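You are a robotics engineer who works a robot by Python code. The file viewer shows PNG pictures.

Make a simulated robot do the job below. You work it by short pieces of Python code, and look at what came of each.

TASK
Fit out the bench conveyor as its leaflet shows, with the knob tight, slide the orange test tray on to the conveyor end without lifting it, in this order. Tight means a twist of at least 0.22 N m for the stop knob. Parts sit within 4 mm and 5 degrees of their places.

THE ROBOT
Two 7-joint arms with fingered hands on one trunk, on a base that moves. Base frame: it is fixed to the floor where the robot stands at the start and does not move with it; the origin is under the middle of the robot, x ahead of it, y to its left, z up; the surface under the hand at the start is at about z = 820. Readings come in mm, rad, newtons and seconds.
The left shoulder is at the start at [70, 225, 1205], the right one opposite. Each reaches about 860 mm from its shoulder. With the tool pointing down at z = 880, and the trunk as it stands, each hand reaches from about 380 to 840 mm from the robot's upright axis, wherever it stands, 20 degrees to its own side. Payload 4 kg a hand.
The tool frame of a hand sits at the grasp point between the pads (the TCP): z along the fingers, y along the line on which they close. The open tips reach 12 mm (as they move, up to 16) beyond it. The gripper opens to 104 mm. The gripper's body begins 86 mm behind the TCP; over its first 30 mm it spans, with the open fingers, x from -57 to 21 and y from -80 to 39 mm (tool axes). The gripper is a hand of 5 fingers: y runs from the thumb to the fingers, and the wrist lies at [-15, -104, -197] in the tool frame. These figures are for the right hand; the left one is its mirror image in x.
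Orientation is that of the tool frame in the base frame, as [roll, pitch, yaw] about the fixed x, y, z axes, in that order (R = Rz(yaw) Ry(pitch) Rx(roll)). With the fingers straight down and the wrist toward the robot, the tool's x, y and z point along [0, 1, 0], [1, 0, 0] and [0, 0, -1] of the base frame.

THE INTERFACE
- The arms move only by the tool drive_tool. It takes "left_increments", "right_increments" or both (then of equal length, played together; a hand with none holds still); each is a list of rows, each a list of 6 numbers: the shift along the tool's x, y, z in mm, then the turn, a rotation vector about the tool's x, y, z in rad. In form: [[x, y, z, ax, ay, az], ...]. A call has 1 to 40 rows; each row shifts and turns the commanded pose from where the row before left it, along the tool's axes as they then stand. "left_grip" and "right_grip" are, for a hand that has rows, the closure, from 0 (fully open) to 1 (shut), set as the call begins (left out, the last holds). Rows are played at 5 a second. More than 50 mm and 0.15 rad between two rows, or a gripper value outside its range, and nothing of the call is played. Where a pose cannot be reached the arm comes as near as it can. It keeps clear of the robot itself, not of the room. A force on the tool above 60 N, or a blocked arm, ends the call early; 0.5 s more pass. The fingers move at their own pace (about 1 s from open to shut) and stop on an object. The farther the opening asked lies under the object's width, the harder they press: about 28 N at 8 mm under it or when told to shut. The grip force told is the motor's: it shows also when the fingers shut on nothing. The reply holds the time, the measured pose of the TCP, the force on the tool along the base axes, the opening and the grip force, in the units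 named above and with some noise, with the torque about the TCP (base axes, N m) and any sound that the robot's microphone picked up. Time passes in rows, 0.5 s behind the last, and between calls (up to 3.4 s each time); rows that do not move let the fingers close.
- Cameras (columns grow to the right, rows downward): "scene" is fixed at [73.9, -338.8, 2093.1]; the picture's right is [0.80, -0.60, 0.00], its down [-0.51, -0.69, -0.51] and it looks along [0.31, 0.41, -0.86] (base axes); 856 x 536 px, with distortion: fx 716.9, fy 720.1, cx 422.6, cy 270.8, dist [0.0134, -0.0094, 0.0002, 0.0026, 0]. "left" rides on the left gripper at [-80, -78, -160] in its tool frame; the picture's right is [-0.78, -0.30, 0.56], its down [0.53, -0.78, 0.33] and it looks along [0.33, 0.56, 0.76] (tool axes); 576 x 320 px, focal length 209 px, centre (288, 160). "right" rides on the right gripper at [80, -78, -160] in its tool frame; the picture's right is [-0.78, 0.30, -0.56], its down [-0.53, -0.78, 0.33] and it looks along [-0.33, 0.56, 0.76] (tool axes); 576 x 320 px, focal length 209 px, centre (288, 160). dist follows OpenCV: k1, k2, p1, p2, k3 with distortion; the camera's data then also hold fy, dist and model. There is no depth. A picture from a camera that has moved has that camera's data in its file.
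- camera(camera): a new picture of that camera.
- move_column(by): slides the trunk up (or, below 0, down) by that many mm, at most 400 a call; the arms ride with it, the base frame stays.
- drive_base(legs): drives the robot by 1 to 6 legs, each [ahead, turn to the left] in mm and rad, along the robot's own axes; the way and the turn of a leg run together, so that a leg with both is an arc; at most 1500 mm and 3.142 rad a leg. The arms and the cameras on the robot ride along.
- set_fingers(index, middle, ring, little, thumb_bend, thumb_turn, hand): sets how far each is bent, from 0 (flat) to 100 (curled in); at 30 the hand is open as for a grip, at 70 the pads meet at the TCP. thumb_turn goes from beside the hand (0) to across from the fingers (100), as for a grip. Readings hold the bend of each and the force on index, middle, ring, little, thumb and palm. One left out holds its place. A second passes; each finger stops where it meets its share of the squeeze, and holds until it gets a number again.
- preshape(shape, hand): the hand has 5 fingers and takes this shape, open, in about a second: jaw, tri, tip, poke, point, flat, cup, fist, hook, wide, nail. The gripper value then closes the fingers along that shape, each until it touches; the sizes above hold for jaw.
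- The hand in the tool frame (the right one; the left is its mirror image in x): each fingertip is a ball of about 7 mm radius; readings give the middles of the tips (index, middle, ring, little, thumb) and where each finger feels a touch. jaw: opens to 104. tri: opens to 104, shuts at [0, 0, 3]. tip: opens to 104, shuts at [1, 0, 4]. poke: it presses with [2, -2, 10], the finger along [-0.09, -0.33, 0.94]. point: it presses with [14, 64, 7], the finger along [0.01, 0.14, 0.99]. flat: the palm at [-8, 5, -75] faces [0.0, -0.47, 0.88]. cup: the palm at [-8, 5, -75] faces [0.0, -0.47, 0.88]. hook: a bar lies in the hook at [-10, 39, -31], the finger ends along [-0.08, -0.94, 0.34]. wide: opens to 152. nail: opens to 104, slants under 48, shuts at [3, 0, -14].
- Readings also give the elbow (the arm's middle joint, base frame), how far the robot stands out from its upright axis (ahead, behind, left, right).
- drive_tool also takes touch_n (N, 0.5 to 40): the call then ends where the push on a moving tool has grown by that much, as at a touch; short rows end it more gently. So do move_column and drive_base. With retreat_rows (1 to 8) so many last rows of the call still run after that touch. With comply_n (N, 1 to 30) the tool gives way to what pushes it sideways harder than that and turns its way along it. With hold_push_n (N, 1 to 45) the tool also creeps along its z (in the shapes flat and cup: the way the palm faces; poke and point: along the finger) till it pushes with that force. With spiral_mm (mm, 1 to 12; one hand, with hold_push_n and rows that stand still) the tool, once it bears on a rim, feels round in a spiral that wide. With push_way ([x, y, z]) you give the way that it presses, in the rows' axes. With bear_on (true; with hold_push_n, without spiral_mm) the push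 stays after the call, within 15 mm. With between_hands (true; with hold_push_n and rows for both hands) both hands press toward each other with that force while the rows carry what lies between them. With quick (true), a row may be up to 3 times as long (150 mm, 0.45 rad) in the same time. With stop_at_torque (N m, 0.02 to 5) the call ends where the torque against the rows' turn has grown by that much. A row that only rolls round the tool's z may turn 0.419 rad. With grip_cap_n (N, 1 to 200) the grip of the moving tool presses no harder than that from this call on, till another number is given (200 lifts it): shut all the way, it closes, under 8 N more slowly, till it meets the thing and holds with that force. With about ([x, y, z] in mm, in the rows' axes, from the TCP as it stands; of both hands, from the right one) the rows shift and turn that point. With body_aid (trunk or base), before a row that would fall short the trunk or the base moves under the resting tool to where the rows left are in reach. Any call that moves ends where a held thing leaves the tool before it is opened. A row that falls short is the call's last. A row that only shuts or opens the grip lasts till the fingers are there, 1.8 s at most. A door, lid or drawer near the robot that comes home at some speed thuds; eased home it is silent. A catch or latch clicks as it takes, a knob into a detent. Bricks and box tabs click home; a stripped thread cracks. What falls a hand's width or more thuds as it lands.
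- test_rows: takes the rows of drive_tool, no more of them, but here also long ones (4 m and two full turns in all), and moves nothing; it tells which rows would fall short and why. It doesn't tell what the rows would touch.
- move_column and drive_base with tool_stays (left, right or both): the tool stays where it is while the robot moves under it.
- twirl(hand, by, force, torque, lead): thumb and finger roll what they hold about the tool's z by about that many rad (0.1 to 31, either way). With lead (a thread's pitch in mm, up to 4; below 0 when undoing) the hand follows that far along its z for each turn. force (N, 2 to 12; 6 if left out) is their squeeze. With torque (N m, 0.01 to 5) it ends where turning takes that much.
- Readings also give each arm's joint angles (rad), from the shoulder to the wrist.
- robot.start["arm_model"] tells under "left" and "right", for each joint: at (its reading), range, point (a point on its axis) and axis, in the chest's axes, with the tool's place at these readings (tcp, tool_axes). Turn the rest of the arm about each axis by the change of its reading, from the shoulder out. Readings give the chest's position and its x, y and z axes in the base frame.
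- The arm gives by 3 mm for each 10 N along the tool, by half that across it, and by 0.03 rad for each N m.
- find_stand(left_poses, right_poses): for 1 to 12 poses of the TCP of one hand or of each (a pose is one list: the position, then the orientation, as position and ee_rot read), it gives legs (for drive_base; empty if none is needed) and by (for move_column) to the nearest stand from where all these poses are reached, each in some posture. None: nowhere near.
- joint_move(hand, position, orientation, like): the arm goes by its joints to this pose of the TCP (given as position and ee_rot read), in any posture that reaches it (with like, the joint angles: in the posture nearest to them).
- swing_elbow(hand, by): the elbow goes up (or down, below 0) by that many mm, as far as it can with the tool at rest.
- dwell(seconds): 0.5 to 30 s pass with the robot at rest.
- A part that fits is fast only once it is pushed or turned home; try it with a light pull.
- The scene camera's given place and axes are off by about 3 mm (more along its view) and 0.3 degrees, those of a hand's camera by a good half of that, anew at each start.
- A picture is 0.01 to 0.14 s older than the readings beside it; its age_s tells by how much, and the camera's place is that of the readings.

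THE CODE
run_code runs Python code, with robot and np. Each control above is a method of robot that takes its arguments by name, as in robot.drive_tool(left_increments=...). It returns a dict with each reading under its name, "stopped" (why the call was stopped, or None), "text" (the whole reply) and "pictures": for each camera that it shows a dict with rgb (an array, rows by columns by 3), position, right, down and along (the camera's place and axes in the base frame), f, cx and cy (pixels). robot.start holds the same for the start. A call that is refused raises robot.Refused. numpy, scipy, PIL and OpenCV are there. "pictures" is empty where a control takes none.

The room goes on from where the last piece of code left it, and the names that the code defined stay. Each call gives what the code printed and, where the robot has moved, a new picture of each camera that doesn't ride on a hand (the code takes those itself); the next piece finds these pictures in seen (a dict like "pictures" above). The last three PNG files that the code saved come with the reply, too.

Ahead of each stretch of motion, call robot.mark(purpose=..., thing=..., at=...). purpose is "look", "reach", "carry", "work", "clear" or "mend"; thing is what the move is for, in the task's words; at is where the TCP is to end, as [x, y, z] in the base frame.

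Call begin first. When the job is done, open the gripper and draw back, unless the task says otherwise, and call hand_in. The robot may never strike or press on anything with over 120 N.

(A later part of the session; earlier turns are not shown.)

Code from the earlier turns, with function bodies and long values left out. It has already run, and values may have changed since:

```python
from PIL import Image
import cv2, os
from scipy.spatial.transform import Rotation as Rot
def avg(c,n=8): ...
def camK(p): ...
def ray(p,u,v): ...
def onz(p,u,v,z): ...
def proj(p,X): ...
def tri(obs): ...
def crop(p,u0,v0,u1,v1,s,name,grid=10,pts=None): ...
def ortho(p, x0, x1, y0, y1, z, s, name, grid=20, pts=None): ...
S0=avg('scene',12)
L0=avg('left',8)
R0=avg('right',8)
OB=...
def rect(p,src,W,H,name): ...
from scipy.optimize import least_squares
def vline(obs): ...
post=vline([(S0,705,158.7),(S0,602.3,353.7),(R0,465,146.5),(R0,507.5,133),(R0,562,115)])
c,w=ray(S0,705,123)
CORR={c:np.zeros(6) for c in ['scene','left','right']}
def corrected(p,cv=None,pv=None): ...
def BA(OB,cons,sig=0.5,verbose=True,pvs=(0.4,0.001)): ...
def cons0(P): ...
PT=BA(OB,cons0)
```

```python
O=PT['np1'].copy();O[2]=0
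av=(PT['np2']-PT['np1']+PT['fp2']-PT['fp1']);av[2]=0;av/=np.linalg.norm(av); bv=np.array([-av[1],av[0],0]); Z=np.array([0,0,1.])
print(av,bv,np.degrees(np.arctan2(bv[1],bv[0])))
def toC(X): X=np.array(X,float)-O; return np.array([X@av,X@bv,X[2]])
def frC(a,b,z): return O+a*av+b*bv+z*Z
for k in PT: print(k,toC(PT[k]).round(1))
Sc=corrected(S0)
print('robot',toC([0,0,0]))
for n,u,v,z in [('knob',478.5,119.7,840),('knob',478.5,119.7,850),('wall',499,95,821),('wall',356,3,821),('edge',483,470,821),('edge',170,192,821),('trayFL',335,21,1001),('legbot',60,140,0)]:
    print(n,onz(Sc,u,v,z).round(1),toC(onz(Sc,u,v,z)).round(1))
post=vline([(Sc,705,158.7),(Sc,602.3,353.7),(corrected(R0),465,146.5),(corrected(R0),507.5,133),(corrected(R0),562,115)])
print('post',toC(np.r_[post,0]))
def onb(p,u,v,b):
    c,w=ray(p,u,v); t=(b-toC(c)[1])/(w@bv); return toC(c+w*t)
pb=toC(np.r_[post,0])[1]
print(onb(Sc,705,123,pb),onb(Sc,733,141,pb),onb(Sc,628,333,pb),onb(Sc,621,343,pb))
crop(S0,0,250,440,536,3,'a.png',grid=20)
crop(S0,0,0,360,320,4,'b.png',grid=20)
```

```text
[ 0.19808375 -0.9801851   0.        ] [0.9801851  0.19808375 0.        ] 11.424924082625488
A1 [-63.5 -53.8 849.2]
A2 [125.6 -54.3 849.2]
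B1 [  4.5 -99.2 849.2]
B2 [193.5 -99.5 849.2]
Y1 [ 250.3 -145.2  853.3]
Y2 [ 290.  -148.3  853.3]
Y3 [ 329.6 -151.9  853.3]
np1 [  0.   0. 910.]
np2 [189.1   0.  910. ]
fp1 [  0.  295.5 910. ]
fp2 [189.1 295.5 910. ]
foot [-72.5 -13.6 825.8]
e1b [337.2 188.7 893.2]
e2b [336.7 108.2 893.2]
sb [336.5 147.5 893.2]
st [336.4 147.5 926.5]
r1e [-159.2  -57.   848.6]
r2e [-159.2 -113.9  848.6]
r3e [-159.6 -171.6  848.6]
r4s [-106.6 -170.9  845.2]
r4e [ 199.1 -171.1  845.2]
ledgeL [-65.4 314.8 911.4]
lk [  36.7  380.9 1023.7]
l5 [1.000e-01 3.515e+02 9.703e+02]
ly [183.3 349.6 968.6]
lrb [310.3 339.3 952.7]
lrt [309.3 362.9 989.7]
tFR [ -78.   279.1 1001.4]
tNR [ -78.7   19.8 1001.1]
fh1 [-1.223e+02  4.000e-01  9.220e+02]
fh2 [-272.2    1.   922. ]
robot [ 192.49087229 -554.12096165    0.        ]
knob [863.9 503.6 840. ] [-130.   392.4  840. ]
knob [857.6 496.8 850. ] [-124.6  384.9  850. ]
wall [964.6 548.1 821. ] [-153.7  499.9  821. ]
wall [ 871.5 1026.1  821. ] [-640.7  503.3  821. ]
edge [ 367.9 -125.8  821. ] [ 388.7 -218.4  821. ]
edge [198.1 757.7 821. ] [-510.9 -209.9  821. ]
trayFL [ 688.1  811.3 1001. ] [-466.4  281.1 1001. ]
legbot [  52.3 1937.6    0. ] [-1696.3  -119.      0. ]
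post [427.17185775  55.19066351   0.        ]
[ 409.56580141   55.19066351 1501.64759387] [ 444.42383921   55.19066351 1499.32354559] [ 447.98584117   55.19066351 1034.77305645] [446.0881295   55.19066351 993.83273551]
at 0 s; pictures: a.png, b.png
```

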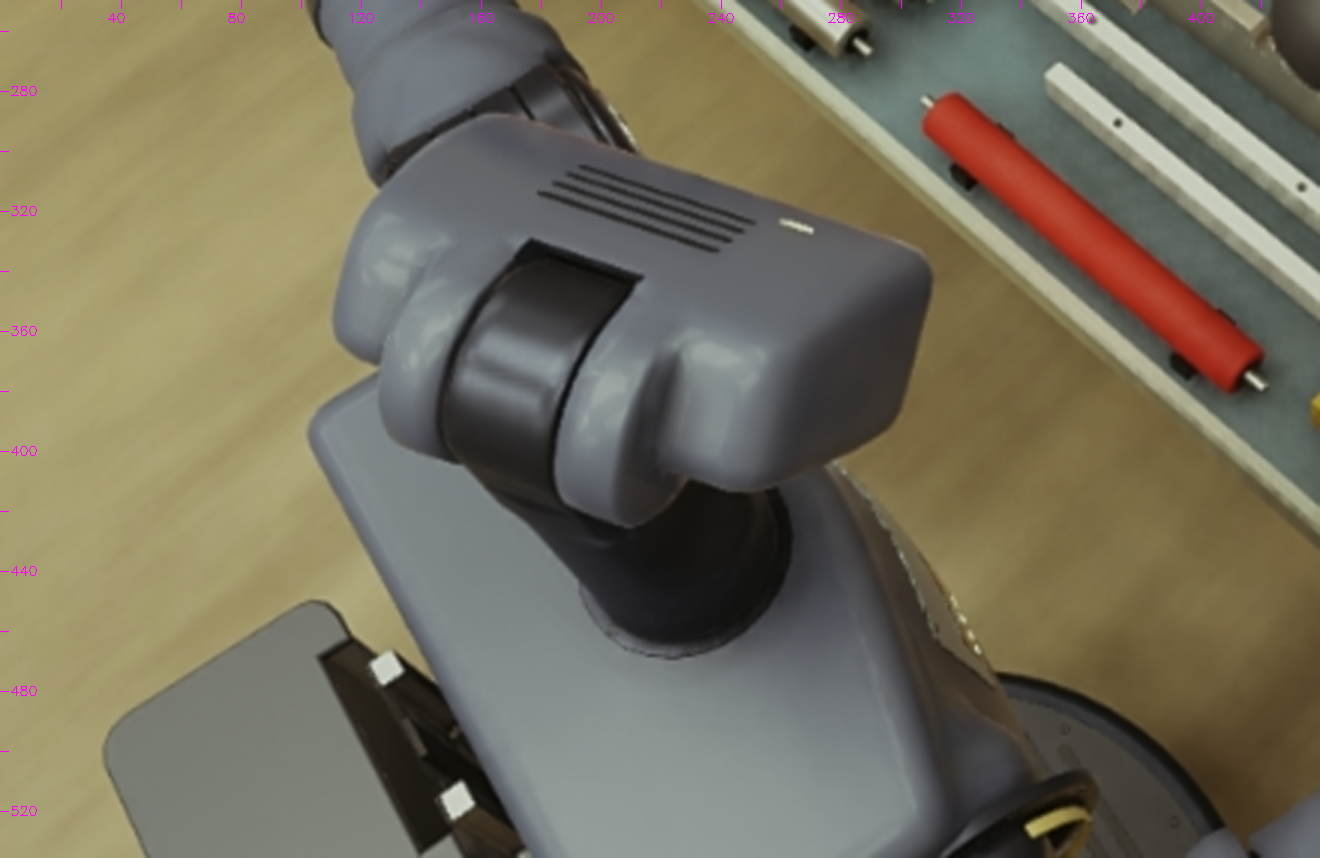

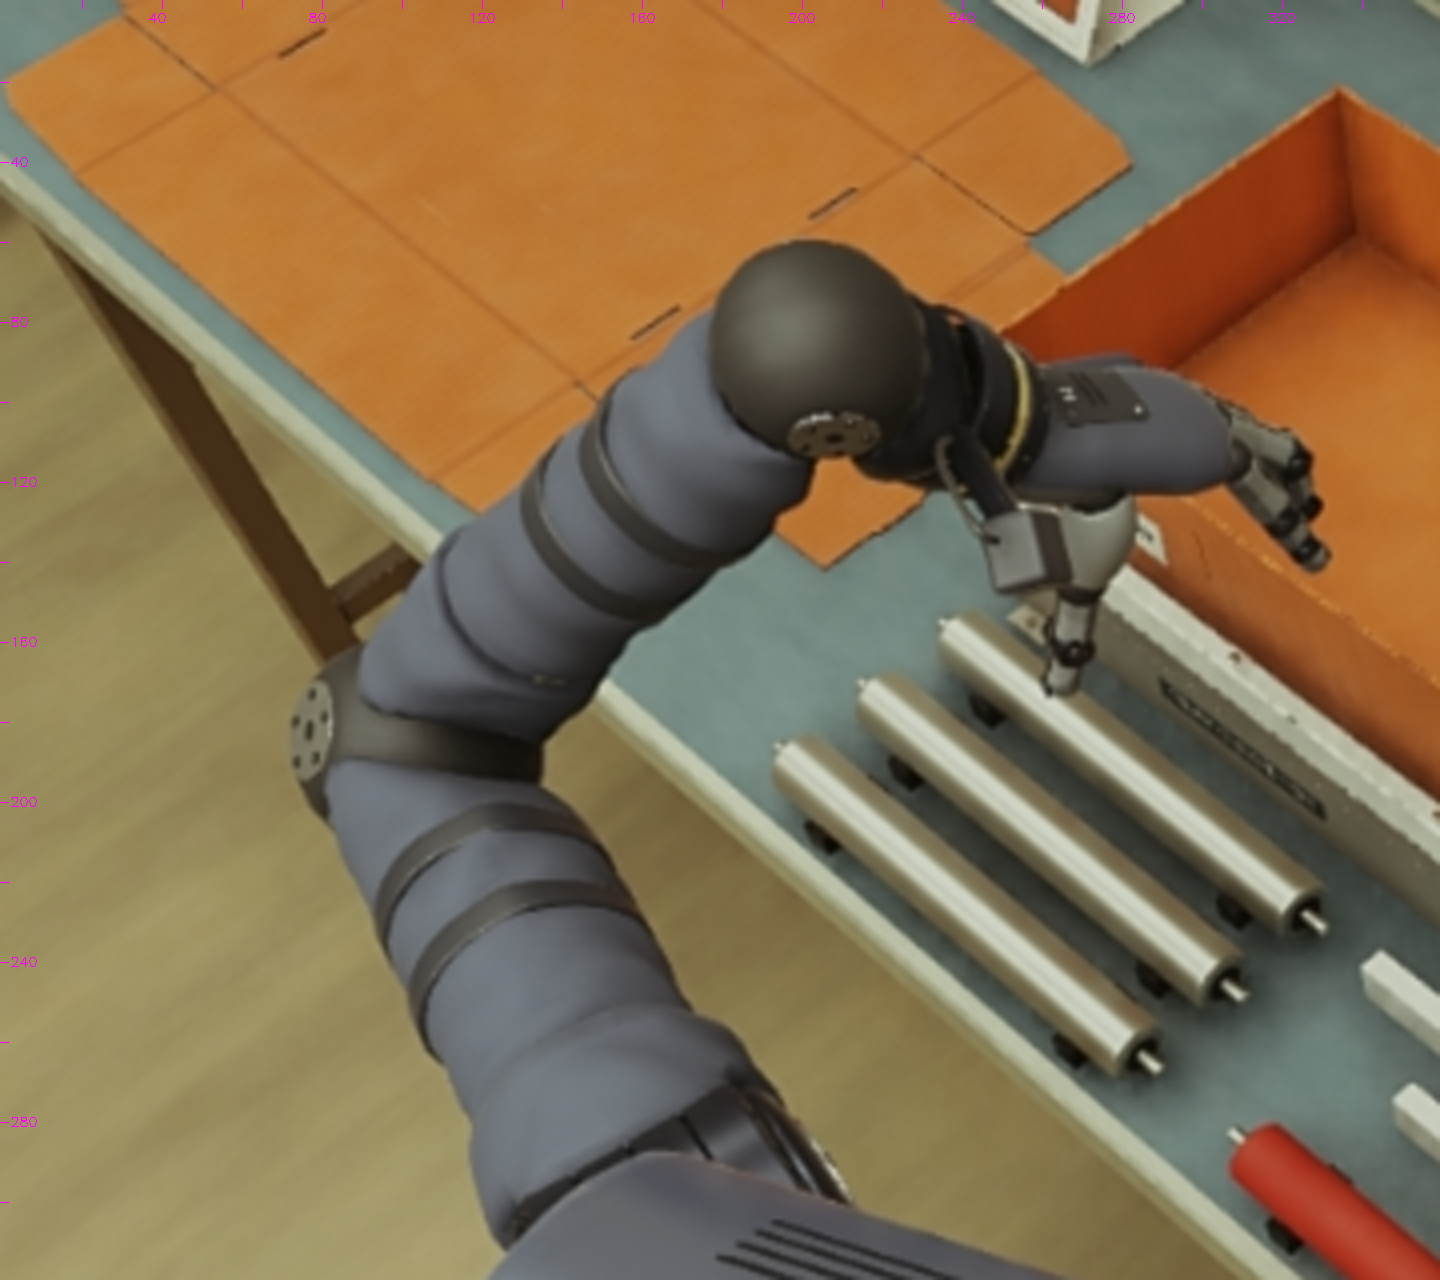

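```python
AM=robot.start['arm_model']
def rodr(ax,t):
    K=np.array([[0,-ax[2],ax[1]],[ax[2],0,-ax[0]],[-ax[1],ax[0],0]]); return np.eye(3)+np.sin(t)*K+(1-np.cos(t))*K@K
MD={h:dict(at=np.array(m['at']),rng=np.array(m['range']),pt=np.array(m['point']),ax=np.array([np.array(a)/np.linalg.norm(a) for a in m['axis']]),tcp=np.array(m['tcp']),R=np.array(m['tool_axes']).T) for h,m in AM.items()}
def fk(h,q):
    m=MD[h]; R=np.eye(3); t=np.zeros(3); pts=[];axs=[]
    for i in range(7):
        pts.append(R@m['pt'][i]+t); axs.append(R@m['ax'][i])
        Ri=rodr(m['ax'][i],q[i]-m['at'][i]); t=R@(m['pt'][i]-Ri@m['pt'][i])+t; R=R@Ri
    return R@m['tcp']+t,R@m['R'],np.array(pts),np.array(axs)
def ik(h,p,R,q0,it=60,null=0.05):
    m=MD[h]; q=np.array(q0,float); lo,hi=m['rng'].T; mid=(lo+hi)/2; hw=(hi-lo)/2
    for k in range(it):
        pp,RR,pts,axs=fk(h,q)
        e=np.r_[(p-pp)/300,Rot.from_matrix(R@RR.T).as_rotvec()]
        J=np.vstack([np.cross(axs,pp-pts).T/300,axs.T])
        Ji=J.T@np.linalg.inv(J@J.T+1e-4*np.eye(6))
        dq=Ji@e
        if k<it-6:
            g=-((q-mid)/hw)**5/hw; dq+=(np.eye(7)-Ji@J)@g*null*6
        n=np.abs(dq).max()
        if n>.4: dq*=.4/n
        q=np.clip(q+dq,lo,hi)
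    pp,RR,pts,axs=fk(h,q)
    err=np.linalg.norm(p-pp)+300*np.linalg.norm(Rot.from_matrix(R@RR.T).as_rotvec())
    return q,err,pts
def toolR(yaw=0,tilt=0,pitch=0):
    # yaw (deg) of tool y from +b, positive to the left; tilt about tool x (deg, + makes the hand more upright); pitch about tool y
    y=np.cos(np.radians(yaw))*bv-np.sin(np.radians(yaw))*av; z=-Z; x=np.cross(y,z)
    return np.array([x,y,z]).T@rodr([1,0,0],np.radians(tilt))@rodr([0,1,0],np.radians(pitch))
print('wrist offset for tilt 30',toolR(0,30)@np.array([15,-104,-197]))
TH=np.arctan2(bv[1],bv[0])
def chest(st):
    a,b,hd,z=st; return frC(a,b,z),rodr(Z,TH+np.radians(hd))
def tryik(h,st,pc,R,q0=None):
    c,Rc=chest(st)
    q,err,pts=ik(h,Rc.T@(frC(*pc)-c),Rc.T@R,MD[h]['at'] if q0 is None else q0)
    lo,hi=MD[h]['rng'].T
    return q,err,np.minimum(q-lo,hi-q),[toC(Rc@x+c) for x in pts]
tasks={'r3':((-312,-171,846),toolR(0)),'r1':((-312,-57,846),toolR(0)),'red':((46,-171,846),toolR(0)),
's1':((-47,147,885),toolR(-90,40)),'s2':((47,147,885),toolR(-90,0)),'s4':((236,147,885),toolR(-90,0)),
'stA':((55,-54,842),toolR(0)),'stB':((122,-99,842),toolR(0)),'near':((118,0,918),toolR(0)),'far':((118,295,918),toolR(0)),
'Y':((290,-148,842),toolR(0)),'Yp':((336,147,915),toolR(-90)),'Kp':((336,147,960),toolR(-90))}
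for st in [(192,-554,-11.4,1205),(150,-480,-20,1205),(120,-500,-30,1205),(120,-480,-20,1260),(100,-450,-11,1260),(160,-520,-35,1205)]:
    print('stand',st)
    for k,(pc,R) in tasks.items():
        q,err,mg,pts=tryik('left',st,pc,R)
        print('  ',k,'err %.0f'%err,q.round(2),'margin %.2f j%d'%(mg.min(),mg.argmin()+1),'elb',pts[3].round(),'d %.0f'%np.linalg.norm(pts[5]-pts[1]))
```

```text
1 -1.23 -0.23] margin 0.78 j6 elb [-246. -452.  969.] d 449
   red err 1 [-0.05  0.86 -0.61  2.51  0.06 -1.58  1.15] margin 0.00 j4 elb [-252. -388.  982.] d 237
   s1 err 223 [-1.15  2.57  0.6   0.89  2.3  -1.07 -1.21] margin 0.00 j1 elb [-129. -148. 1305.] d 595
   s2 err 268 [-1.15  2.55  0.72  0.91  2.86 -1.   -1.65] margin 0.00 j1 elb [-132. -149. 1306.] d 593
   s4 err 372 [-1.15  2.57  0.83  0.97  2.86 -0.79 -1.4 ] margin 0.00 j1 elb [-126. -148. 1309.] d 585
   stA err 0 [ 0.39  0.88 -0.78  2.18  0.31 -1.45  1.15] margin 0.33 j4 elb [-236. -297. 1006.] d 332
   stB err 0 [ 0.46  0.71 -0.97  2.24  0.17 -1.65  1.27] margin 0.27 j4 elb [-188. -277.  977.] d 314
   near err 3 [-1.15  2.52  0.74  2.05  0.85 -1.    1.93] margin 0.00 j1 elb [-140. -152. 1304.] d 368
   far err 256 [-1.15  2.57  0.6   1.05  1.74 -0.5   0.97] margin 0.00 j1 elb [-129. -148. 1305.] d 574
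   Y err 433 [-1.15  2.57  0.94  2.25  0.79 -1.49  2.6 ] margin 0.00 j1 elb [-125. -148. 1311.] d 314
   Yp err 387 [-1.15  2.57  0.92  1.07  2.74 -0.72 -1.17] margin 0.00 j1 elb [-125. -148. 1310.] d 570
   Kp err 377 [-1.15  2.57  0.98  1.01  2.69 -0.81 -1.11] margin 0.00 j1 elb [-125. -148. 1311.] d 579
stand (150, -480, -20, 1205)
   r3 err 0 [-0.63  0.07  1.35  2.16  1.06 -1.43 -0.59] margin 0.35 j4 elb [-142. -502.  938.] d 338
   r1 err 0 [-0.51  0.34  1.11  2.02  0.9  -1.38 -0.36] margin 0.50 j4 elb [-205. -426.  934.] d 376
   red err 125 [-0.6   0.5  -0.47  2.51 -0.44 -1.58  0.94] margin 0.00 j4 elb [-230. -428.  952.] d 237
   s1 err 19 [-1.15  2.43  0.52  1.42  2.04 -0.94 -0.83] margin 0.00 j1 elb [-151.  -40. 1294.] d 511
   s2 err 0 [ 0.77  0.91 -0.7   1.4   1.63 -1.3  -1.01] margin 0.71 j6 elb [-221. -102. 1063.] d 515
   s4 err 191 [-1.15  2.57  0.76  1.33  2.76 -0.54 -1.2 ] margin 0.00 j1 elb [-105.  -31. 1308.] d 528
   stA err 0 [ 0.06  0.88 -0.67  2.45  0.08 -1.64  1.3 ] margin 0.07 j4 elb [-259. -225.  987.] d 256
   stB err 0 [ 0.11  0.58 -0.85  2.44 -0.17 -1.87  1.23] margin 0.07 j4 elb [-179. -237.  924.] d 258
   near err 0 [-1.14  2.47  0.71  2.34  0.78 -1.25  2.23] margin 0.01 j1 elb [-135.  -37. 1303.] d 286
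   far err 138 [-1.15  2.57  0.64  1.22  1.41 -0.64  1.32] margin 0.00 j1 elb [-106.  -30. 1306.] d 547
   Y err 500 [-1.15  2.57  0.97  2.39  0.91 -1.69  2.96] margin 0.00 j1 elb [-102.  -31. 1311.] d 274
   Yp err 293 [-1.15  2.57  0.89  1.24  2.6  -0.56 -0.94] margin 0.00 j1 elb [-103.  -31. 1310.] d 545
   Kp err 251 [-1.15  2.57  0.95  1.22  2.54 -0.65 -0.86] margin 0.00 j1 elb [-103.  -31. 1311.] d 547
stand (120, -500, -30, 1205)
   r3 err 0 [-0.63 -0.07  1.52  2.17  1.08 -1.44 -0.62] margin 0.34 j2 elb [-136. -496.  938.] d 334
   r1 err 0 [-0.54  0.22  1.29  2.04  0.9  -1.4  -0.39] margin 0.47 j4 elb [-198. -420.  930.] d 369
   red err 131 [-0.67  0.43 -0.37  2.51 -0.49 -1.6   0.99] margin 0.00 j4 elb [-240. -414.  956.] d 237
   s1 err 0 [-1.08  2.26  0.42  1.47  2.   -0.93 -0.78] margin 0.07 j1 elb [-157.  -30. 1290.] d 501
   s2 err 0 [ 0.56  1.06 -0.5   1.46  1.66 -1.25 -0.98] margin 0.76 j6 elb [-232.  -94. 1071.] d 505
   s4 err 141 [-1.15  2.49  0.67  1.35  2.79 -0.51 -1.2 ] margin 0.00 j1 elb [ -78.  -13. 1301.] d 525
   stA err 0 [-0.12  0.9  -0.46  2.47  0.07 -1.66  1.36] margin 0.04 j4 elb [-263. -207.  994.] d 250
   stB err 0 [ 0.06  0.64 -0.75  2.46 -0.14 -1.9   1.34] margin 0.06 j4 elb [-185. -207.  933.] d 254
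   near err 0 [-1.05  2.36  0.59  2.37  0.78 -1.26  2.29] margin 0.10 j1 elb [-125.  -26. 1311.] d 279
   far err 51 [-1.15  2.53  0.5   1.24  1.44 -0.6   1.37] margin 0.00 j1 elb [ -66.  -12. 1302.] d 544
   Y err 413 [-1.15  2.57  0.93  2.3   0.96 -1.6   2.9 ] margin 0.00 j1 elb [ -51.  -14. 1310.] d 300
   Yp err 210 [-1.15  2.57  0.8   1.19  2.67 -0.56 -0.97] margin 0.00 j1 elb [ -52.  -13. 1308.] d 552
   Kp err 157 [-1.15  2.57  0.86  1.19  2.6  -0.65 -0.88] margin 0.00 j1 elb [ -52.  -14. 1309.] d 553
stand (120, -480, -20, 1260)
   r3 err 0 [-0.64 -0.04  1.21  2.14  0.97 -1.27 -0.65] margin 0.36 j2 elb [-137. -515.  990.] d 344
   r1 err 0 [-0.49  0.23  1.    1.99  0.8  -1.25 -0.4 ] margin 0.52 j4 elb [-200. -437.  974.] d 381
   red err 0 [-0.51  0.46 -0.6   2.48 -0.52 -1.49  1.05] margin 0.03 j4 elb [-241. -416.  990.] d 246
   s1 err 111 [-1.15  2.57  0.44  1.36  2.16 -0.78 -0.83] margin 0.00 j1 elb [-139.  -30. 1358.] d 523
   s2 err 0 [ 0.72  0.8  -0.71  1.32  1.54 -1.23 -1.05] margin 0.78 j6 elb [-223. -101. 1089.] d 530
   s4 err 307 [-1.15  2.57  0.76  1.3   2.81 -0.44 -1.25] margin 0.00 j1 elb [-135.  -31. 1363.] d 533
   stA err 0 [-0.04  0.67 -0.65  2.28 -0.11 -1.55  1.19] margin 0.23 j4 elb [-248. -266.  993.] d 304
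   stB err 0 [-0.02  0.42 -0.8   2.25 -0.34 -1.69  1.15] margin 0.26 j4 elb [-179. -290.  952.] d 312
   near err 108 [-1.15  2.57  0.66  2.23  0.7  -1.22  2.41] margin 0.00 j1 elb [-136.  -30. 1361.] d 319
   far err 255 [-1.15  2.57  0.61  1.19  1.31 -0.58  1.5 ] margin 0.00 j1 elb [-136.  -30. 1360.] d 552
   Y err 606 [-1.15  2.57  0.93  2.34  0.84 -1.73  3.  ] margin 0.00 j1 elb [-133.  -31. 1365.] d 286
   Yp err 395 [-1.15  2.57  0.87  1.22  2.65 -0.46 -0.99] margin 0.00 j1 elb [-133.  -31. 1364.] d 547
   Kp err 348 [-1.15  2.57  0.91  1.21  2.59 -0.54 -0.91] margin 0.00 j1 elb [-133.  -31. 1365.] d 549
stand (100, -450, -11, 1260)
   r3 err 0 [-0.69 -0.01  0.98  2.24  0.9  -1.22 -0.57] margin 0.27 j4 elb [-160. -534.  998.] d 315
   r1 err 0 [-0.5   0.29  0.75  2.09  0.72 -1.21 -0.27] margin 0.42 j4 elb [-238. -452.  978.] d 356
   red err 0 [-0.41  0.35 -0.8   2.42 -0.61 -1.52  0.95] margin 0.10 j4 elb [-227. -430.  966.] d 265
   s1 err 202 [-1.15  2.57  0.64  1.37  2.02 -0.86 -0.7 ] margin 0.00 j1 elb [-223.  -46. 1361.] d 521
   s2 err 0 [ 0.84  0.6  -0.87  1.3   1.48 -1.22 -0.99] margin 0.79 j6 elb [-237.  -92. 1082.] d 534
   s4 err 410 [-1.15  2.57  0.86  1.36  2.63 -0.4  -1.07] margin 0.00 j1 elb [-221.  -46. 1364.] d 524
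   stA err 0 [ 0.13  0.52 -0.89  2.22 -0.17 -1.61  1.15] margin 0.29 j4 elb [-245. -261.  970.] d 321
   stB err 0 [ 0.03  0.25 -0.96  2.17 -0.42 -1.7   1.07] margin 0.31 j6 elb [-169. -304.  937.] d 336
   near err 251 [-1.15  2.57  0.84  2.21  0.74 -1.31  2.38] margin 0.00 j1 elb [-221.  -46. 1364.] d 322
   far err 376 [-1.15  2.57  0.78  1.27  1.17 -0.69  1.59] margin 0.00 j1 elb [-221.  -46. 1363.] d 539
   Y err 733 [-1.15  2.57  1.07  2.43  0.95 -1.92  3.  ] margin 0.00 j1 elb [-219.  -47. 1368.] d 262
   Yp err 510 [-1.15  2.57  0.96  1.32  2.44 -0.4  -0.77] margin 0.00 j1 elb [-220.  -46. 1366.] d 531
   Kp err 473 [-1.15  2.57  1.    1.3   2.41 -0.48 -0.72] margin 0.00 j1 elb [-219.  -46. 1367.] d 534
stand (160, -520, -35, 1205)
   r3 err 0 [-0.63  0.02  1.65  1.98  1.12 -1.47 -0.69] margin 0.42 j2 elb [-117. -480.  940.] d 384
   r1 err 0 [-0.54  0.27  1.46  1.85  0.95 -1.42 -0.51] margin 0.59 j6 elb [-163. -403.  936.] d 417
   red err 176 [-0.99  0.21  0.07  2.51 -0.28 -1.3   0.81] margin 0.00 j4 elb [-191. -504. 1012.] d 237
   s1 err 0 [ 0.72  1.25 -0.79  1.45  1.3  -1.54 -0.86] margin 0.47 j6 elb [-187.  -85. 1128.] d 507
   s2 err 0 [ 0.28  1.15 -0.19  1.4   1.73 -1.29 -1.12] margin 0.71 j6 elb [-198. -115. 1079.] d 516
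   s4 err 0 [ 0.76  0.86 -0.64  1.36  1.47 -1.22 -0.79] margin 0.79 j6 elb [ -86.  -58. 1054.] d 524
   stA err 0 [-0.54  0.54  0.17  2.49  0.07 -1.51  0.89] margin 0.02 j4 elb [-199. -338.  954.] d 243
   stB err 16 [-0.28  0.73 -0.37  2.51 -0.1  -1.75  1.27] margin 0.00 j4 elb [-189. -253.  959.] d 237
   near err 0 [ 0.44  1.29 -0.73  2.43  0.55 -1.62  1.6 ] margin 0.08 j4 elb [-208. -107. 1117.] d 261
   far err 0 [-1.14  2.34  0.42  1.27  1.42 -0.56  1.29] margin 0.01 j1 elb [ -48.  -20. 1287.] d 539
   Y err 301 [-1.15  2.57  0.81  2.35  0.89 -1.56  2.9 ] margin 0.00 j1 elb [  31.  -20. 1308.] d 283
   Yp err 125 [-1.15  2.5   0.7   1.25  2.75 -0.57 -1.09] margin 0.00 j1 elb [   9.  -18. 1302.] d 543
   Kp err 68 [-1.15  2.47  0.76  1.26  2.64 -0.65 -0.98] margin 0.00 j1 elb [ 1.000e+00 -1.800e+01  1.301e+03] d 541
at 0 s; pictures: none, as the robot has not moved
```

```python
SEED={'left':np.array([0.3,0.8,-0.6,1.8,0.5,-1.3,0]),'right':np.array([0.3,0.8,0.6,1.8,-0.5,1.3,0])}
def show(st,tasks,h='left'):
    print('stand',st)
    for k,(pc,R) in tasks.items():
        q,err,mg,pts=tryik(h,st,pc,R,SEED[h])
        print('  %-4s'%k,'err %.0f'%err,q.round(1),'mg %.2f j%d'%(mg.min(),mg.argmin()+1),'elb',pts[3].round(),'d %.0f'%np.linalg.norm(pts[5]-pts[1]))
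for st in [(192,-554,-11.4,1205),(192,-554,-25,1205),(190,-490,-11.4,1205),(200,-470,-11.4,1240)]:
    show(st,tasks)
```

```text
stand (192, -554, -11.4, 1205)
  r3   err 0 [-0.5  0.5  1.   2.   1.  -1.3 -0.4] mg 0.55 j4 elb [-200. -543.  951.] d 389
  r1   err 0 [-0.4  0.8  0.7  1.7  1.  -1.1 -0.1] mg 0.73 j1 elb [-273. -464. 1001.] d 449
  red  err 1 [-0.1  0.8 -0.5  2.5  0.  -1.6  1. ] mg 0.00 j4 elb [-236. -412.  961.] d 237
  s1   err 0 [ 1.3  0.5 -1.2  0.7  1.2 -1.5 -1.2] mg 0.47 j6 elb [ -99. -132. 1125.] d 612
  s2   err 0 [ 1.1  0.5 -0.8  0.7  1.6 -1.4 -1.4] mg 0.57 j6 elb [-108. -144. 1094.] d 617
  s4   err 0 [ 1.2  0.1 -0.8  0.5  1.4 -1.3 -1.3] mg 0.42 j4 elb [  22. -127. 1107.] d 633
  stA  err 0 [ 0.2  0.7 -0.5  2.2  0.2 -1.5  1. ] mg 0.33 j4 elb [-209. -328.  963.] d 332
  stB  err 0 [ 0.2  0.5 -0.6  2.2 -0.  -1.7  0.9] mg 0.27 j4 elb [-137. -348.  913.] d 314
  near err 0 [ 0.7  0.7 -0.8  2.   0.4 -1.7  1.1] mg 0.34 j6 elb [-169. -218. 1016.] d 368
  far  err 21 [ 1.3  0.1 -0.7  0.4  0.5 -1.   0.4] mg 0.40 j4 elb [  15. -122. 1122.] d 634
  Y    err 0 [ 0.2 -0.1 -0.8  2.  -0.5 -1.8  0.9] mg 0.22 j6 elb [  34. -374.  885.] d 383
  Yp   err 39 [ 1.3 -0.  -0.9  0.5  1.3 -1.3 -1.1] mg 0.38 j2 elb [  69. -134. 1115.] d 631
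  Kp   err 31 [ 1.3 -0.  -0.8  0.5  1.3 -1.3 -1. ] mg 0.38 j2 elb [  71. -129. 1138.] d 631
stand (192, -554, -25, 1205)
  r3   err 0 [-0.6  0.3  1.4  1.9  1.  -1.4 -0.6] mg 0.55 j1 elb [-150. -510.  944.] d 399
  r1   err 0 [-0.5  0.5  1.1  1.7  1.  -1.3 -0.4] mg 0.66 j1 elb [-199. -431.  958.] d 447
  red  err 88 [-0.6  1.  -0.2  2.5 -0.  -1.5  1.4] mg 0.00 j4 elb [-273. -348. 1056.] d 237
  s1   err 0 [ 1.1  1.  -1.2  1.1  1.3 -1.5 -1. ] mg 0.48 j6 elb [-139. -115. 1128.] d 567
  s2   err 0 [ 0.9  0.9 -0.7  1.   1.7 -1.4 -1.3] mg 0.62 j6 elb [-146. -136. 1083.] d 576
  s4   err 0 [ 1.   0.6 -0.8  1.   1.5 -1.3 -1. ] mg 0.71 j6 elb [ -34. -100. 1066.] d 582
  stA  err 0 [-0.2  1.  -0.2  2.3  0.3 -1.4  1.2] mg 0.18 j4 elb [-241. -290. 1029.] d 290
  stB  err 0 [-0.1  0.7 -0.4  2.4  0.  -1.7  1.1] mg 0.11 j4 elb [-171. -308.  949.] d 269
  near err 0 [ 0.5  1.  -0.7  2.2  0.5 -1.6  1.3] mg 0.28 j4 elb [-190. -187. 1055.] d 316
  far  err 0 [ 1.   0.5 -0.5  0.9  0.4 -1.2  0.4] mg 0.82 j4 elb [  -9.  -96. 1069.] d 599
  Y    err 0 [ 0.  -0.  -0.6  2.2 -0.6 -1.8  0.8] mg 0.23 j6 elb [  50. -392.  876.] d 338
  Yp   err 0 [ 1.1  0.4 -0.8  0.8  1.4 -1.3 -0.9] mg 0.73 j6 elb [  48.  -88. 1089.] d 604
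  Kp   err 0 [ 1.2  0.4 -0.8  0.9  1.4 -1.3 -0.9] mg 0.67 j6 elb [  43.  -80. 1110.] d 599
stand (190, -490, -11.4, 1205)
  r3   err 0 [-0.6  0.3  1.2  2.1  1.  -1.4 -0.5] mg 0.45 j4 elb [-161. -519.  944.] d 365
  r1   err 0 [-0.5  0.6  0.9  1.9  1.  -1.2 -0.3] mg 0.64 j4 elb [-233. -447.  965.] d 411
  red  err 98 [-0.4  0.7 -0.5  2.5 -0.2 -1.6  1. ] mg 0.00 j4 elb [-240. -413.  964.] d 237
  s1   err 0 [ 1.3  0.7 -1.3  1.2  1.3 -1.5 -0.9] mg 0.48 j6 elb [-172.  -95. 1130.] d 549
  s2   err 0 [ 1.   0.7 -0.9  1.2  1.6 -1.4 -1.2] mg 0.65 j6 elb [-180. -123. 1070.] d 555
  s4   err 0 [ 1.1  0.4 -0.9  1.1  1.4 -1.3 -0.9] mg 0.75 j6 elb [ -59.  -83. 1061.] d 572
  stA  err 0 [ 0.1  0.7 -0.5  2.4  0.1 -1.6  1. ] mg 0.15 j4 elb [-220. -306.  955.] d 280
  stB  err 0 [-0.1  0.3 -0.6  2.4 -0.2 -1.7  0.8] mg 0.11 j4 elb [-111. -365.  889.] d 270
  near err 0 [ 0.7  0.7 -0.9  2.3  0.4 -1.8  1.2] mg 0.24 j6 elb [-185. -165. 1015.] d 311
  far  err 0 [ 1.1  0.3 -0.7  1.   0.4 -1.2  0.5] mg 0.69 j2 elb [ -39.  -80. 1061.] d 587
  Y    err 0 [-0.  -0.1 -0.9  2.1 -0.7 -1.8  0.8] mg 0.24 j6 elb [  46. -390.  881.] d 358
  Yp   err 0 [ 1.2  0.1 -1.   0.8  1.4 -1.2 -0.9] mg 0.51 j2 elb [  25.  -69. 1093.] d 601
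  Kp   err 0 [ 1.3  0.1 -1.   0.9  1.4 -1.3 -0.8] mg 0.53 j2 elb [  20.  -61. 1115.] d 595
stand (200, -470, -11.4, 1240)
  r3   err 0 [-0.6  0.2  1.2  2.   1.1 -1.3 -0.7] mg 0.53 j4 elb [-132. -507.  974.] d 385
  r1   err 0 [-0.5  0.5  0.9  1.8  1.  -1.2 -0.4] mg 0.65 j1 elb [-205. -442.  989.] d 424
  red  err 50 [-0.5  0.8 -0.6  2.5 -0.3 -1.4  1.2] mg 0.00 j4 elb [-255. -397. 1026.] d 237
  s1   err 0 [ 1.1  0.8 -1.3  1.3  1.3 -1.5 -0.9] mg 0.51 j6 elb [-176.  -91. 1143.] d 537
  s2   err 0 [ 0.8  0.8 -0.8  1.2  1.6 -1.3 -1.2] mg 0.70 j6 elb [-182. -123. 1087.] d 545
  s4   err 0 [ 1.   0.4 -0.9  1.1  1.4 -1.2 -0.9] mg 0.79 j6 elb [ -65.  -78. 1072.] d 560
  stA  err 0 [-0.1  0.7 -0.5  2.3  0.  -1.4  1. ] mg 0.17 j4 elb [-213. -329.  984.] d 286
  stB  err 0 [-0.2  0.4 -0.6  2.4 -0.3 -1.6  0.8] mg 0.14 j4 elb [-128. -377.  933.] d 277
  near err 0 [ 0.4  0.6 -0.7  2.3  0.2 -1.8  1.1] mg 0.23 j4 elb [-166. -203.  995.] d 302
  far  err 0 [ 0.9  0.3 -0.6  1.1  0.4 -1.2  0.6] mg 0.72 j2 elb [ -45.  -78. 1067.] d 572
  Y    err 0 [-0.1 -0.1 -0.9  2.1 -0.7 -1.7  0.9] mg 0.32 j2 elb [  29. -394.  914.] d 361
  Yp   err 0 [ 1.1  0.2 -1.   1.   1.4 -1.2 -0.8] mg 0.57 j2 elb [  14.  -59. 1098.] d 585
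  Kp   err 0 [ 1.2  0.2 -1.   1.   1.4 -1.2 -0.7] mg 0.60 j2 elb [   7.  -50. 1119.] d 577
at 0 s; pictures: none, as the robot has not moved
```

```python
def orthoC(p,a0,a1,b0,b1,z,s,name=None,grid=20,pts=None,lines=None):
    p=corrected(p)
    A,B=np.meshgrid(np.arange(a0,a1,1/s),np.arange(b1,b0,-1/s))
    X=O+A.reshape(-1,1)*av+B.reshape(-1,1)*bv+z*Z
    uv=proj(p,X).reshape(A.shape+(2,)).astype(np.float32)
    uv[((X-p['position'])@p['along']<10).reshape(A.shape)]=-50
    im=cv2.remap(p['rgb'],uv[...,0],uv[...,1],cv2.INTER_CUBIC)
    if grid:
        for a in np.arange(np.ceil(a0/grid)*grid,a1,grid):
            u=int((a-a0)*s); cv2.line(im,(u,0),(u,10),(255,0,255),1); cv2.putText(im,str(int(a)),(u-12,24),0,.4,(255,0,255),1)
        for b in np.arange(np.ceil(b0/grid)*grid,b1,grid):
            v=int((b1-b)*s); cv2.line(im,(0,v),(10,v),(255,0,255),1); cv2.putText(im,str(int(b)),(12,v+4),0,.4,(255,0,255),1)
    for q in (pts or []): cv2.drawMarker(im,(int(round((q[0]-a0)*s)),int(round((b1-q[1])*s))),(0,255,0),cv2.MARKER_CROSS,10,1)
    if name: Image.fromarray(im).save(name)
    return im
orthoC(S0,-500,380,-220,-20,847,1.8,'a.png')
ims=[orthoC(p,-100,300,b-30,b+30,895,4,grid=10*2) for p,b in [(S0,295),(R0,295),(L0,295),(S0,0),(R0,0),(L0,0)]]
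Image.fromarray(np.vstack(ims)).save('b.png')
# base rim
Lc=corrected(L0)
for z in [200,250,300,350]:
    print(z,[np.hypot(*onz(Sc,u,v,z)[:2]).round() for u,v in [(335,474),(370,485),(400,515)]],[np.hypot(*onz(Lc,u,v,z)[:2]).round() for u,v in [(575,214),(530,225),(497,260),(497,290)]])
```

```text
200 [np.float64(279.0), np.float64(279.0), np.float64(269.0)] [np.float64(268.0), np.float64(271.0), np.float64(280.0), np.float64(281.0)]
250 [np.float64(266.0), np.float64(269.0), np.float64(264.0)] [np.float64(264.0), np.float64(274.0), np.float64(287.0), np.float64(287.0)]
300 [np.float64(254.0), np.float64(260.0), np.float64(259.0)] [np.float64(262.0), np.float64(278.0), np.float64(294.0), np.float64(294.0)]
350 [np.float64(242.0), np.float64(252.0), np.float64(254.0)] [np.float64(261.0), np.float64(282.0), np.float64(301.0), np.float64(301.0)]
at 0 s; pictures: a.png, b.png
```

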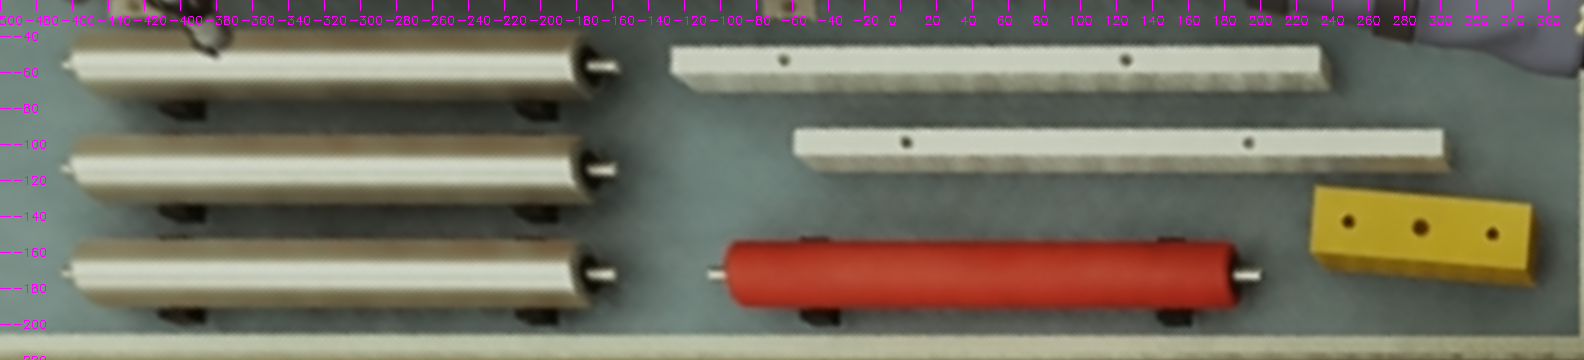

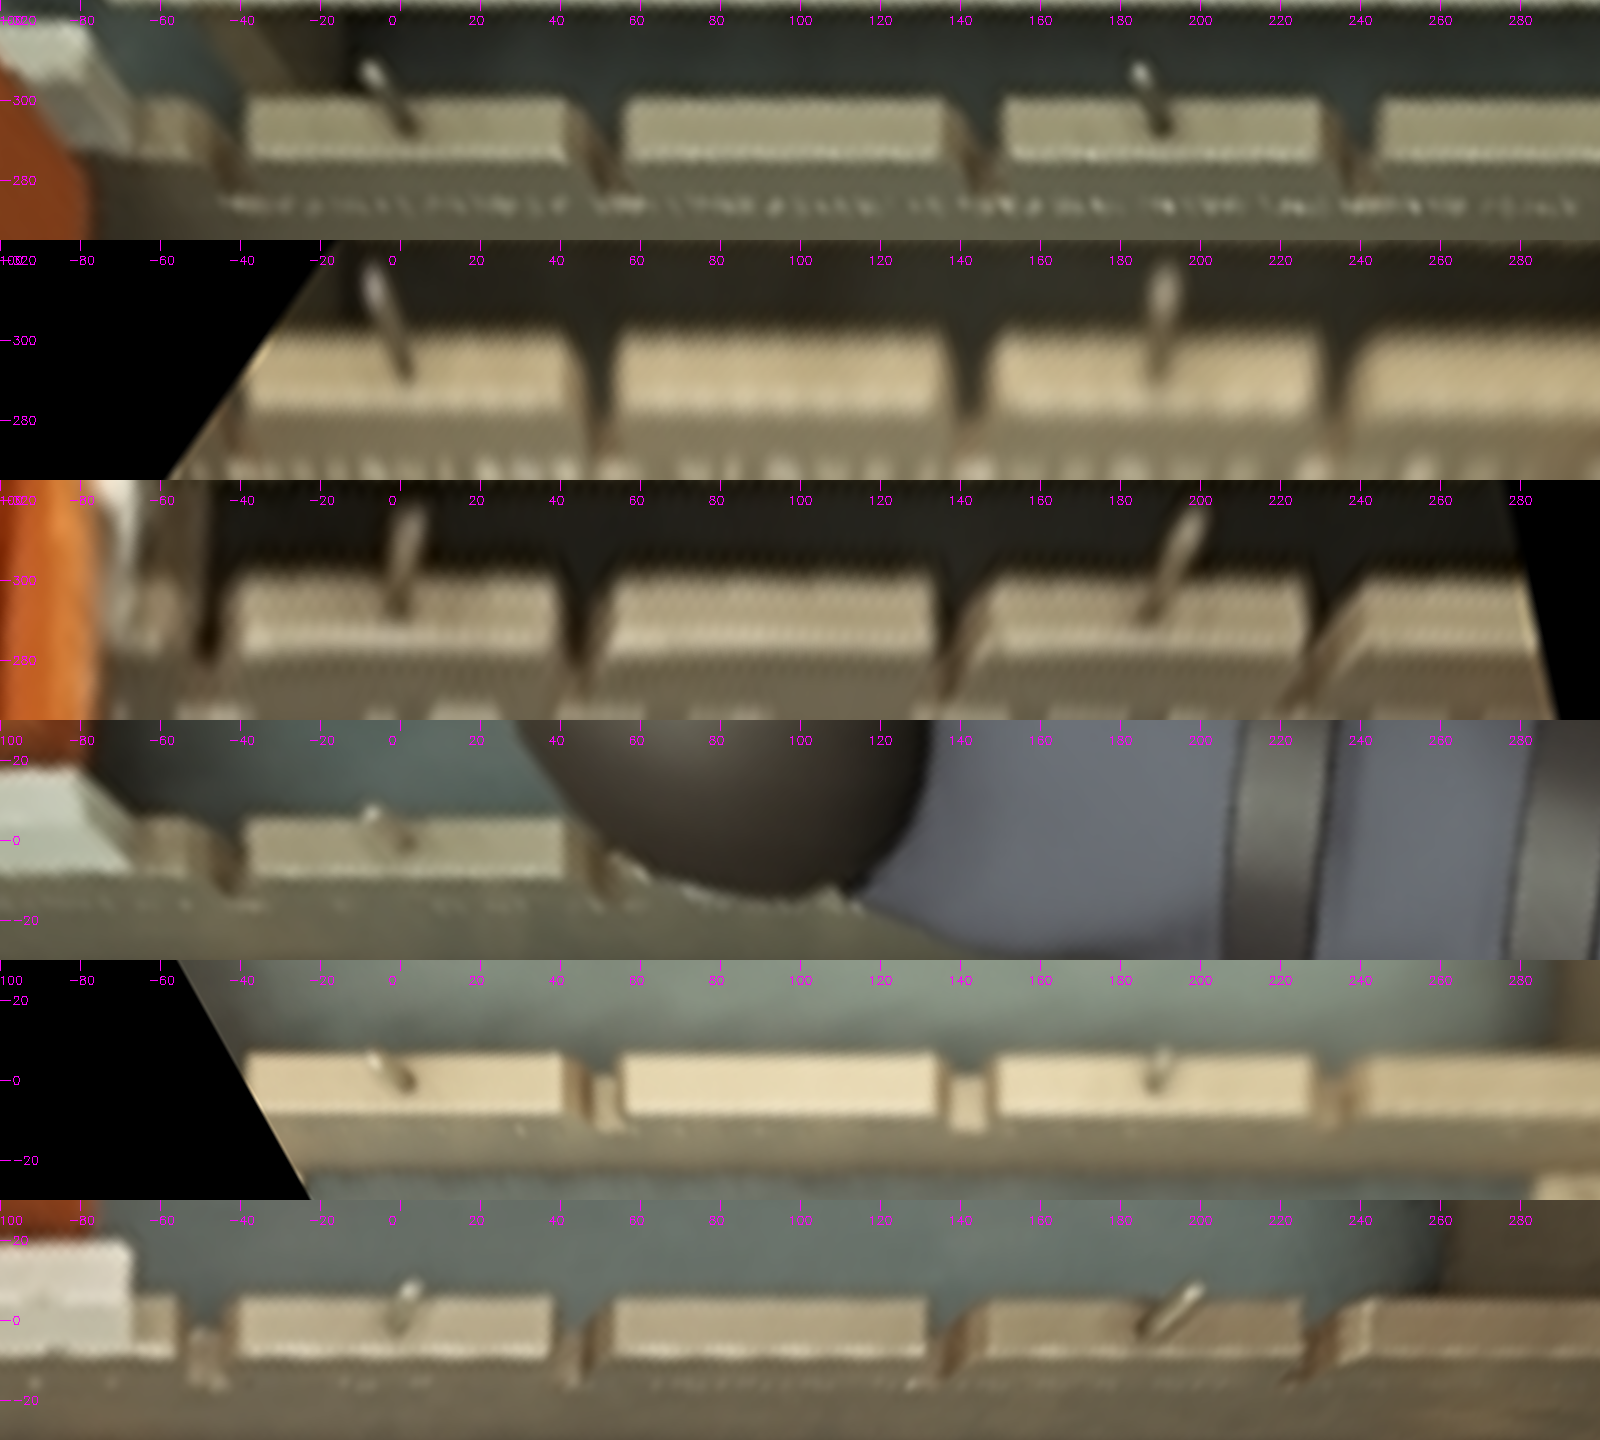

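```python
from scipy.spatial.transform import Slerp
from scipy.interpolate import PchipInterpolator
LAST={}
def rd(h='left',n=4):
    rs=[robot.camera(camera=h) for _ in range(n)]
    LAST['r']=rs[-1]
    p=np.mean([r[h+'_position'] for r in rs],0)
    R=Rot.from_euler('xyz',[r[h+'_ee_rot'] for r in rs]).mean().as_matrix()
    return p,R
def rows_from(p0,R0,poses):
    rows=[];p,R=p0,R0
    for q,Q in poses:
        rows.append([float(x) for x in np.r_[R.T@(q-p),Rot.from_matrix(R.T@Q).as_rotvec()]]); p,R=q,Q
    return rows
def curve(p0,R0,wps,v=38,w=0.12,acc=14,vend=0,blend=35):
    # wps: list of (pos, R); corners rounded, eased at both ends
    Ps=[p0]+[np.array(a,float) for a,_ in wps]; Rs=[R0]+[b for _,b in wps]
    k=v/w
    L=[max(np.linalg.norm(Ps[i+1]-Ps[i]),k*Rot.from_matrix(Rs[i].T@Rs[i+1]).magnitude(),1e-3) for i in range(len(wps))]
    s=np.r_[0,np.cumsum(L)]; T=s[-1]
    rv=np.array([Rot.from_matrix(Rs[len(Rs)//2].T@r).as_rotvec() for r in Rs]); Rm=Rs[len(Rs)//2]
    V=np.c_[np.array(Ps),rv]
    def lin(x): return np.array([np.interp(x,s,V[:,j]) for j in range(6)])
    def at(x):
        for i in range(1,len(s)-1):
            b=min(blend,L[i-1]/2,L[i]/2)
            if abs(x-s[i])<b:
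                t=(x-s[i]+b)/(2*b); return (1-t)**2*lin(s[i]-b)+2*t*(1-t)*V[i]+t*t*lin(s[i]+b)
        return lin(x)
    n=1
    while True:
        st=np.array([min(v,acc*(i+.6),vend+acc*(n-i-.4)) for i in range(n)])
        if st.sum()>=T: break
        n+=1
    xs=np.cumsum(st)*T/st.sum()
    out=[]
    for x in xs:
        y=at(min(x,T)); out.append((y[:3],Rm@Rot.from_rotvec(y[3:]).as_matrix()))
    return out
def rep(r,h='left'):
    R=Rot.from_euler('xyz',r[h+'_ee_rot']).as_matrix()
    F=np.array(r[h+'_force']);M=np.array(r[h+'_moment'])
    print('t',r['time'],'stop',r['stopped'],'| C',toC(r[h+'_position']).round(1),'F',np.array([F@av,F@bv,F[2]]).round(1),'M',np.array([M@av,M@bv,M[2]]).round(2),'w',r[h+'_width'],'gf',r[h+'_grasp_force'],'ff',r[h+'_finger forces'],'elb',toC(r[h+'_elbow']).round(),'q',r[h+'_joint angles'])
    ex=[l for l in r['text'].split('\n') if not l.startswith(('left_','right_','time','trunk','robot x','stands','chest'))]
    if ex: print('   ',ex)
    LAST['r']=r
def plan(wps,h='left',**kw):
    p0,R0=rd(h)
    return rows_from(p0,R0,curve(p0,R0,[(frC(*a),b) for a,b in wps],**kw))
def test(rows,h='left'):
    r=robot.test_rows(**{h+'_increments':rows}); print(len(rows),'rows:',r['text'][:600]); return r
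def go(rows,h='left',grip=None,**kw):
    a={h+'_increments':rows}
    if grip is not None: a[h+'_grip']=float(grip)
    r=robot.drive_tool(**a,**kw); rep(r,h); return r
def mark(purpose,thing,c): robot.mark(purpose=purpose,thing=thing,at=[float(x) for x in frC(*c).round()])
def snap(c,n=5):
    p=avg(c,n); p['cam']=c; return p
tasks['s1']=((-47,147,880),toolR(-90,45)); tasks['over']=((-200,0,1045),toolR(-45,20)); tasks['redup']=((46,-171,930),toolR(0,0));tasks['redup2']=((80,-100,960),toolR(-20,0))
for st in [(206,-516,-30,1290),(203,-520,-25,1280),(203,-510,-20,1280)]:
    show(st,tasks)
q,err,pts=ik('right',np.array([420,-280,1070-1285.]),Rot.from_euler('xyz',[np.pi,0,np.pi/2]).as_matrix()@rodr([1,0,0],np.radians(-20)),[0.3,0.2,0,2.3,0,1.3,0],null=0)
print(q.round(2),err,pts.round())
crop(S0,430,420,600,536,7,'a.png')
```

```text
stand (206, -516, -30, 1290)
  r3   err 0 [-0.8  0.1  1.3  1.7 -1.9  1.   2.4] mg 0.32 j1 elb [-129. -514. 1068.] d 453
  r1   err 0 [-0.5  0.3  1.3  1.6  1.  -1.1 -0.7] mg 0.61 j1 elb [-142. -411. 1027.] d 483
  red  err 0 [-0.8  1.1 -0.5  2.4 -0.4 -1.3  1.8] mg 0.07 j4 elb [-253. -274. 1169.] d 256
  s1   err 0 [ 0.7  1.1 -1.   1.2  1.2 -1.4 -0.9] mg 0.60 j6 elb [-138.  -94. 1174.] d 543
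  s2   err 0 [ 0.4  1.  -0.4  1.2  1.7 -1.2 -1.4] mg 0.78 j6 elb [-153. -128. 1137.] d 556
  s4   err 0 [ 0.7  0.7 -0.7  1.2  1.5 -1.1 -1. ] mg 0.86 j6 elb [ -53.  -87. 1106.] d 553
  stA  err 0 [-0.6  0.9 -0.1  2.3 -0.  -1.2  1.3] mg 0.26 j4 elb [-226. -305. 1106.] d 312
  stB  err 0 [-0.4  0.7 -0.4  2.3 -0.2 -1.4  1.3] mg 0.20 j4 elb [-180. -322. 1050.] d 294
  near err 0 [-0.1  0.9 -0.3  2.3  0.2 -1.5  1.2] mg 0.22 j4 elb [-185. -219. 1089.] d 301
  far  err 0 [ 0.7  0.7 -0.3  1.1  0.4 -1.1  0.6] mg 0.89 j6 elb [ -32.  -88. 1095.] d 564
  Y    err 0 [-0.2  0.1 -0.6  2.1 -0.6 -1.6  1. ] mg 0.40 j4 elb [   1. -378.  965.] d 351
  Yp   err 0 [ 0.9  0.6 -0.7  1.1  1.3 -1.2 -0.9] mg 0.85 j6 elb [  20.  -65. 1113.] d 567
  Kp   err 0 [ 0.9  0.6 -0.8  1.2  1.4 -1.2 -0.8] mg 0.79 j6 elb [  11.  -55. 1131.] d 554
  over err 0 [ 1.   2.1 -1.4  1.8  2.  -1.  -0.7] mg 0.47 j2 elb [-270. -300. 1375.] d 434
  redup err 166 [-1.1  0.4  0.2  2.5 -0.1 -1.2  0.9] mg 0.00 j4 elb [-191. -505. 1127.] d 237
  redup2 err 89 [-0.7  0.6  0.3  2.5  0.4 -1.3  0.6] mg 0.00 j4 elb [-205. -385. 1079.] d 237
stand (203, -520, -25, 1280)
  r3   err 0 [-0.6  0.2  1.3  1.8  1.1 -1.2 -0.8] mg 0.54 j1 elb [-111. -496. 1013.] d 436
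  r1   err 0 [-0.5  0.4  1.1  1.6  1.  -1.1 -0.6] mg 0.63 j1 elb [-164. -425. 1019.] d 472
  red  err 0 [-0.6  1.  -0.5  2.5 -0.3 -1.3  1.6] mg 0.05 j4 elb [-263. -326. 1129.] d 252
  s1   err 0 [ 0.9  1.  -1.1  1.2  1.1 -1.4 -1. ] mg 0.56 j6 elb [-134. -100. 1162.] d 556
  s2   err 0 [ 0.6  0.9 -0.6  1.1  1.7 -1.3 -1.3] mg 0.73 j6 elb [-149. -132. 1123.] d 566
  s4   err 0 [ 0.8  0.6 -0.7  1.1  1.4 -1.2 -1. ] mg 0.82 j6 elb [ -43.  -94. 1100.] d 569
  stA  err 0 [-0.4  0.9 -0.2  2.2  0.  -1.2  1.2] mg 0.27 j4 elb [-225. -317. 1073.] d 315
  stB  err 0 [-0.3  0.6 -0.4  2.3 -0.2 -1.4  1.1] mg 0.21 j4 elb [-168. -346. 1015.] d 299
  near err 0 [ 0.1  0.8 -0.4  2.2  0.2 -1.5  1.1] mg 0.27 j4 elb [-176. -229. 1057.] d 314
  far  err 0 [ 0.8  0.5 -0.4  1.   0.4 -1.1  0.5] mg 0.89 j6 elb [ -21.  -93. 1094.] d 581
  Y    err 0 [-0.1  0.1 -0.7  2.1 -0.6 -1.6  1. ] mg 0.41 j6 elb [   7. -383.  951.] d 361
  Yp   err 0 [ 1.   0.4 -0.8  1.   1.3 -1.2 -0.9] mg 0.81 j2 elb [  31.  -75. 1115.] d 586
  Kp   err 0 [ 1.   0.5 -0.8  1.   1.4 -1.2 -0.8] mg 0.77 j6 elb [  22.  -66. 1132.] d 575
  over err 0 [ 0.8  2.  -1.2  1.8  2.  -1.  -0.6] mg 0.59 j2 elb [-285. -301. 1364.] d 437
  redup err 166 [-0.9  1.  -0.1  2.5 -0.1 -1.4  1.4] mg 0.00 j4 elb [-275. -366. 1149.] d 237
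  redup2 err 71 [-0.6  1.1  0.1  2.5  0.4 -1.3  1. ] mg 0.00 j4 elb [-268. -287. 1154.] d 237
stand (203, -510, -20, 1280)
  r3   err 0 [-0.6  0.2  1.2  1.8  1.1 -1.2 -0.7] mg 0.56 j1 elb [-119. -504. 1011.] d 427
  r1   err 0 [-0.5  0.5  1.   1.6  1.  -1.1 -0.5] mg 0.64 j1 elb [-181. -435. 1023.] d 465
  red  err 0 [-0.5  1.  -0.5  2.5 -0.3 -1.3  1.4] mg 0.06 j4 elb [-262. -361. 1101.] d 255
  s1   err 0 [ 1.   0.8 -1.2  1.1  1.1 -1.5 -1. ] mg 0.55 j6 elb [-135. -100. 1158.] d 562
  s2   err 0 [ 0.7  0.8 -0.7  1.1  1.6 -1.3 -1.3] mg 0.72 j6 elb [-151. -132. 1118.] d 570
  s4   err 0 [ 0.9  0.5 -0.8  1.   1.4 -1.2 -1. ] mg 0.82 j6 elb [ -41.  -96. 1100.] d 577
  stA  err 0 [-0.3  0.8 -0.3  2.2  0.  -1.3  1.1] mg 0.29 j4 elb [-217. -333. 1048.] d 320
  stB  err 0 [-0.3  0.5 -0.5  2.3 -0.2 -1.4  1. ] mg 0.24 j4 elb [-156. -363.  998.] d 305
  near err 0 [ 0.2  0.7 -0.5  2.2  0.2 -1.6  1.1] mg 0.30 j4 elb [-165. -240. 1035.] d 322
  far  err 0 [ 0.9  0.4 -0.5  0.9  0.3 -1.1  0.5] mg 0.82 j2 elb [ -20.  -94. 1097.] d 588
  Y    err 0 [-0.1  0.  -0.8  2.  -0.6 -1.6  1. ] mg 0.41 j6 elb [   8. -384.  950.] d 372
  Yp   err 0 [ 1.   0.3 -0.8  0.9  1.3 -1.2 -0.9] mg 0.69 j2 elb [  35.  -79. 1121.] d 596
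  Kp   err 0 [ 1.1  0.3 -0.9  1.   1.4 -1.2 -0.9] mg 0.73 j2 elb [  26.  -70. 1137.] d 585
  over err 0 [ 0.6  1.9 -0.9  1.8  2.  -1.  -0.6] mg 0.66 j2 elb [-297. -299. 1362.] d 434
  redup err 153 [-0.6  1.1 -0.4  2.5 -0.1 -1.5  1.4] mg 0.00 j4 elb [-282. -331. 1141.] d 237
  redup2 err 57 [-0.2  1.2 -0.3  2.5  0.4 -1.3  1.1] mg 0.00 j4 elb [-272. -271. 1148.] d 237
[-0.12  0.52  0.2   2.51  0.41 -1.48  0.35] 67.86083932381233 [[  70. -155.    0.]
 [  70. -225.   -0.]
 [  59. -274.  -85.]
 [  55. -392. -285.]
 [ 135. -371. -228.]
 [ 275. -309.  -83.]
 [ 319. -311. -117.]]
at 0 s; pictures: a.png
```

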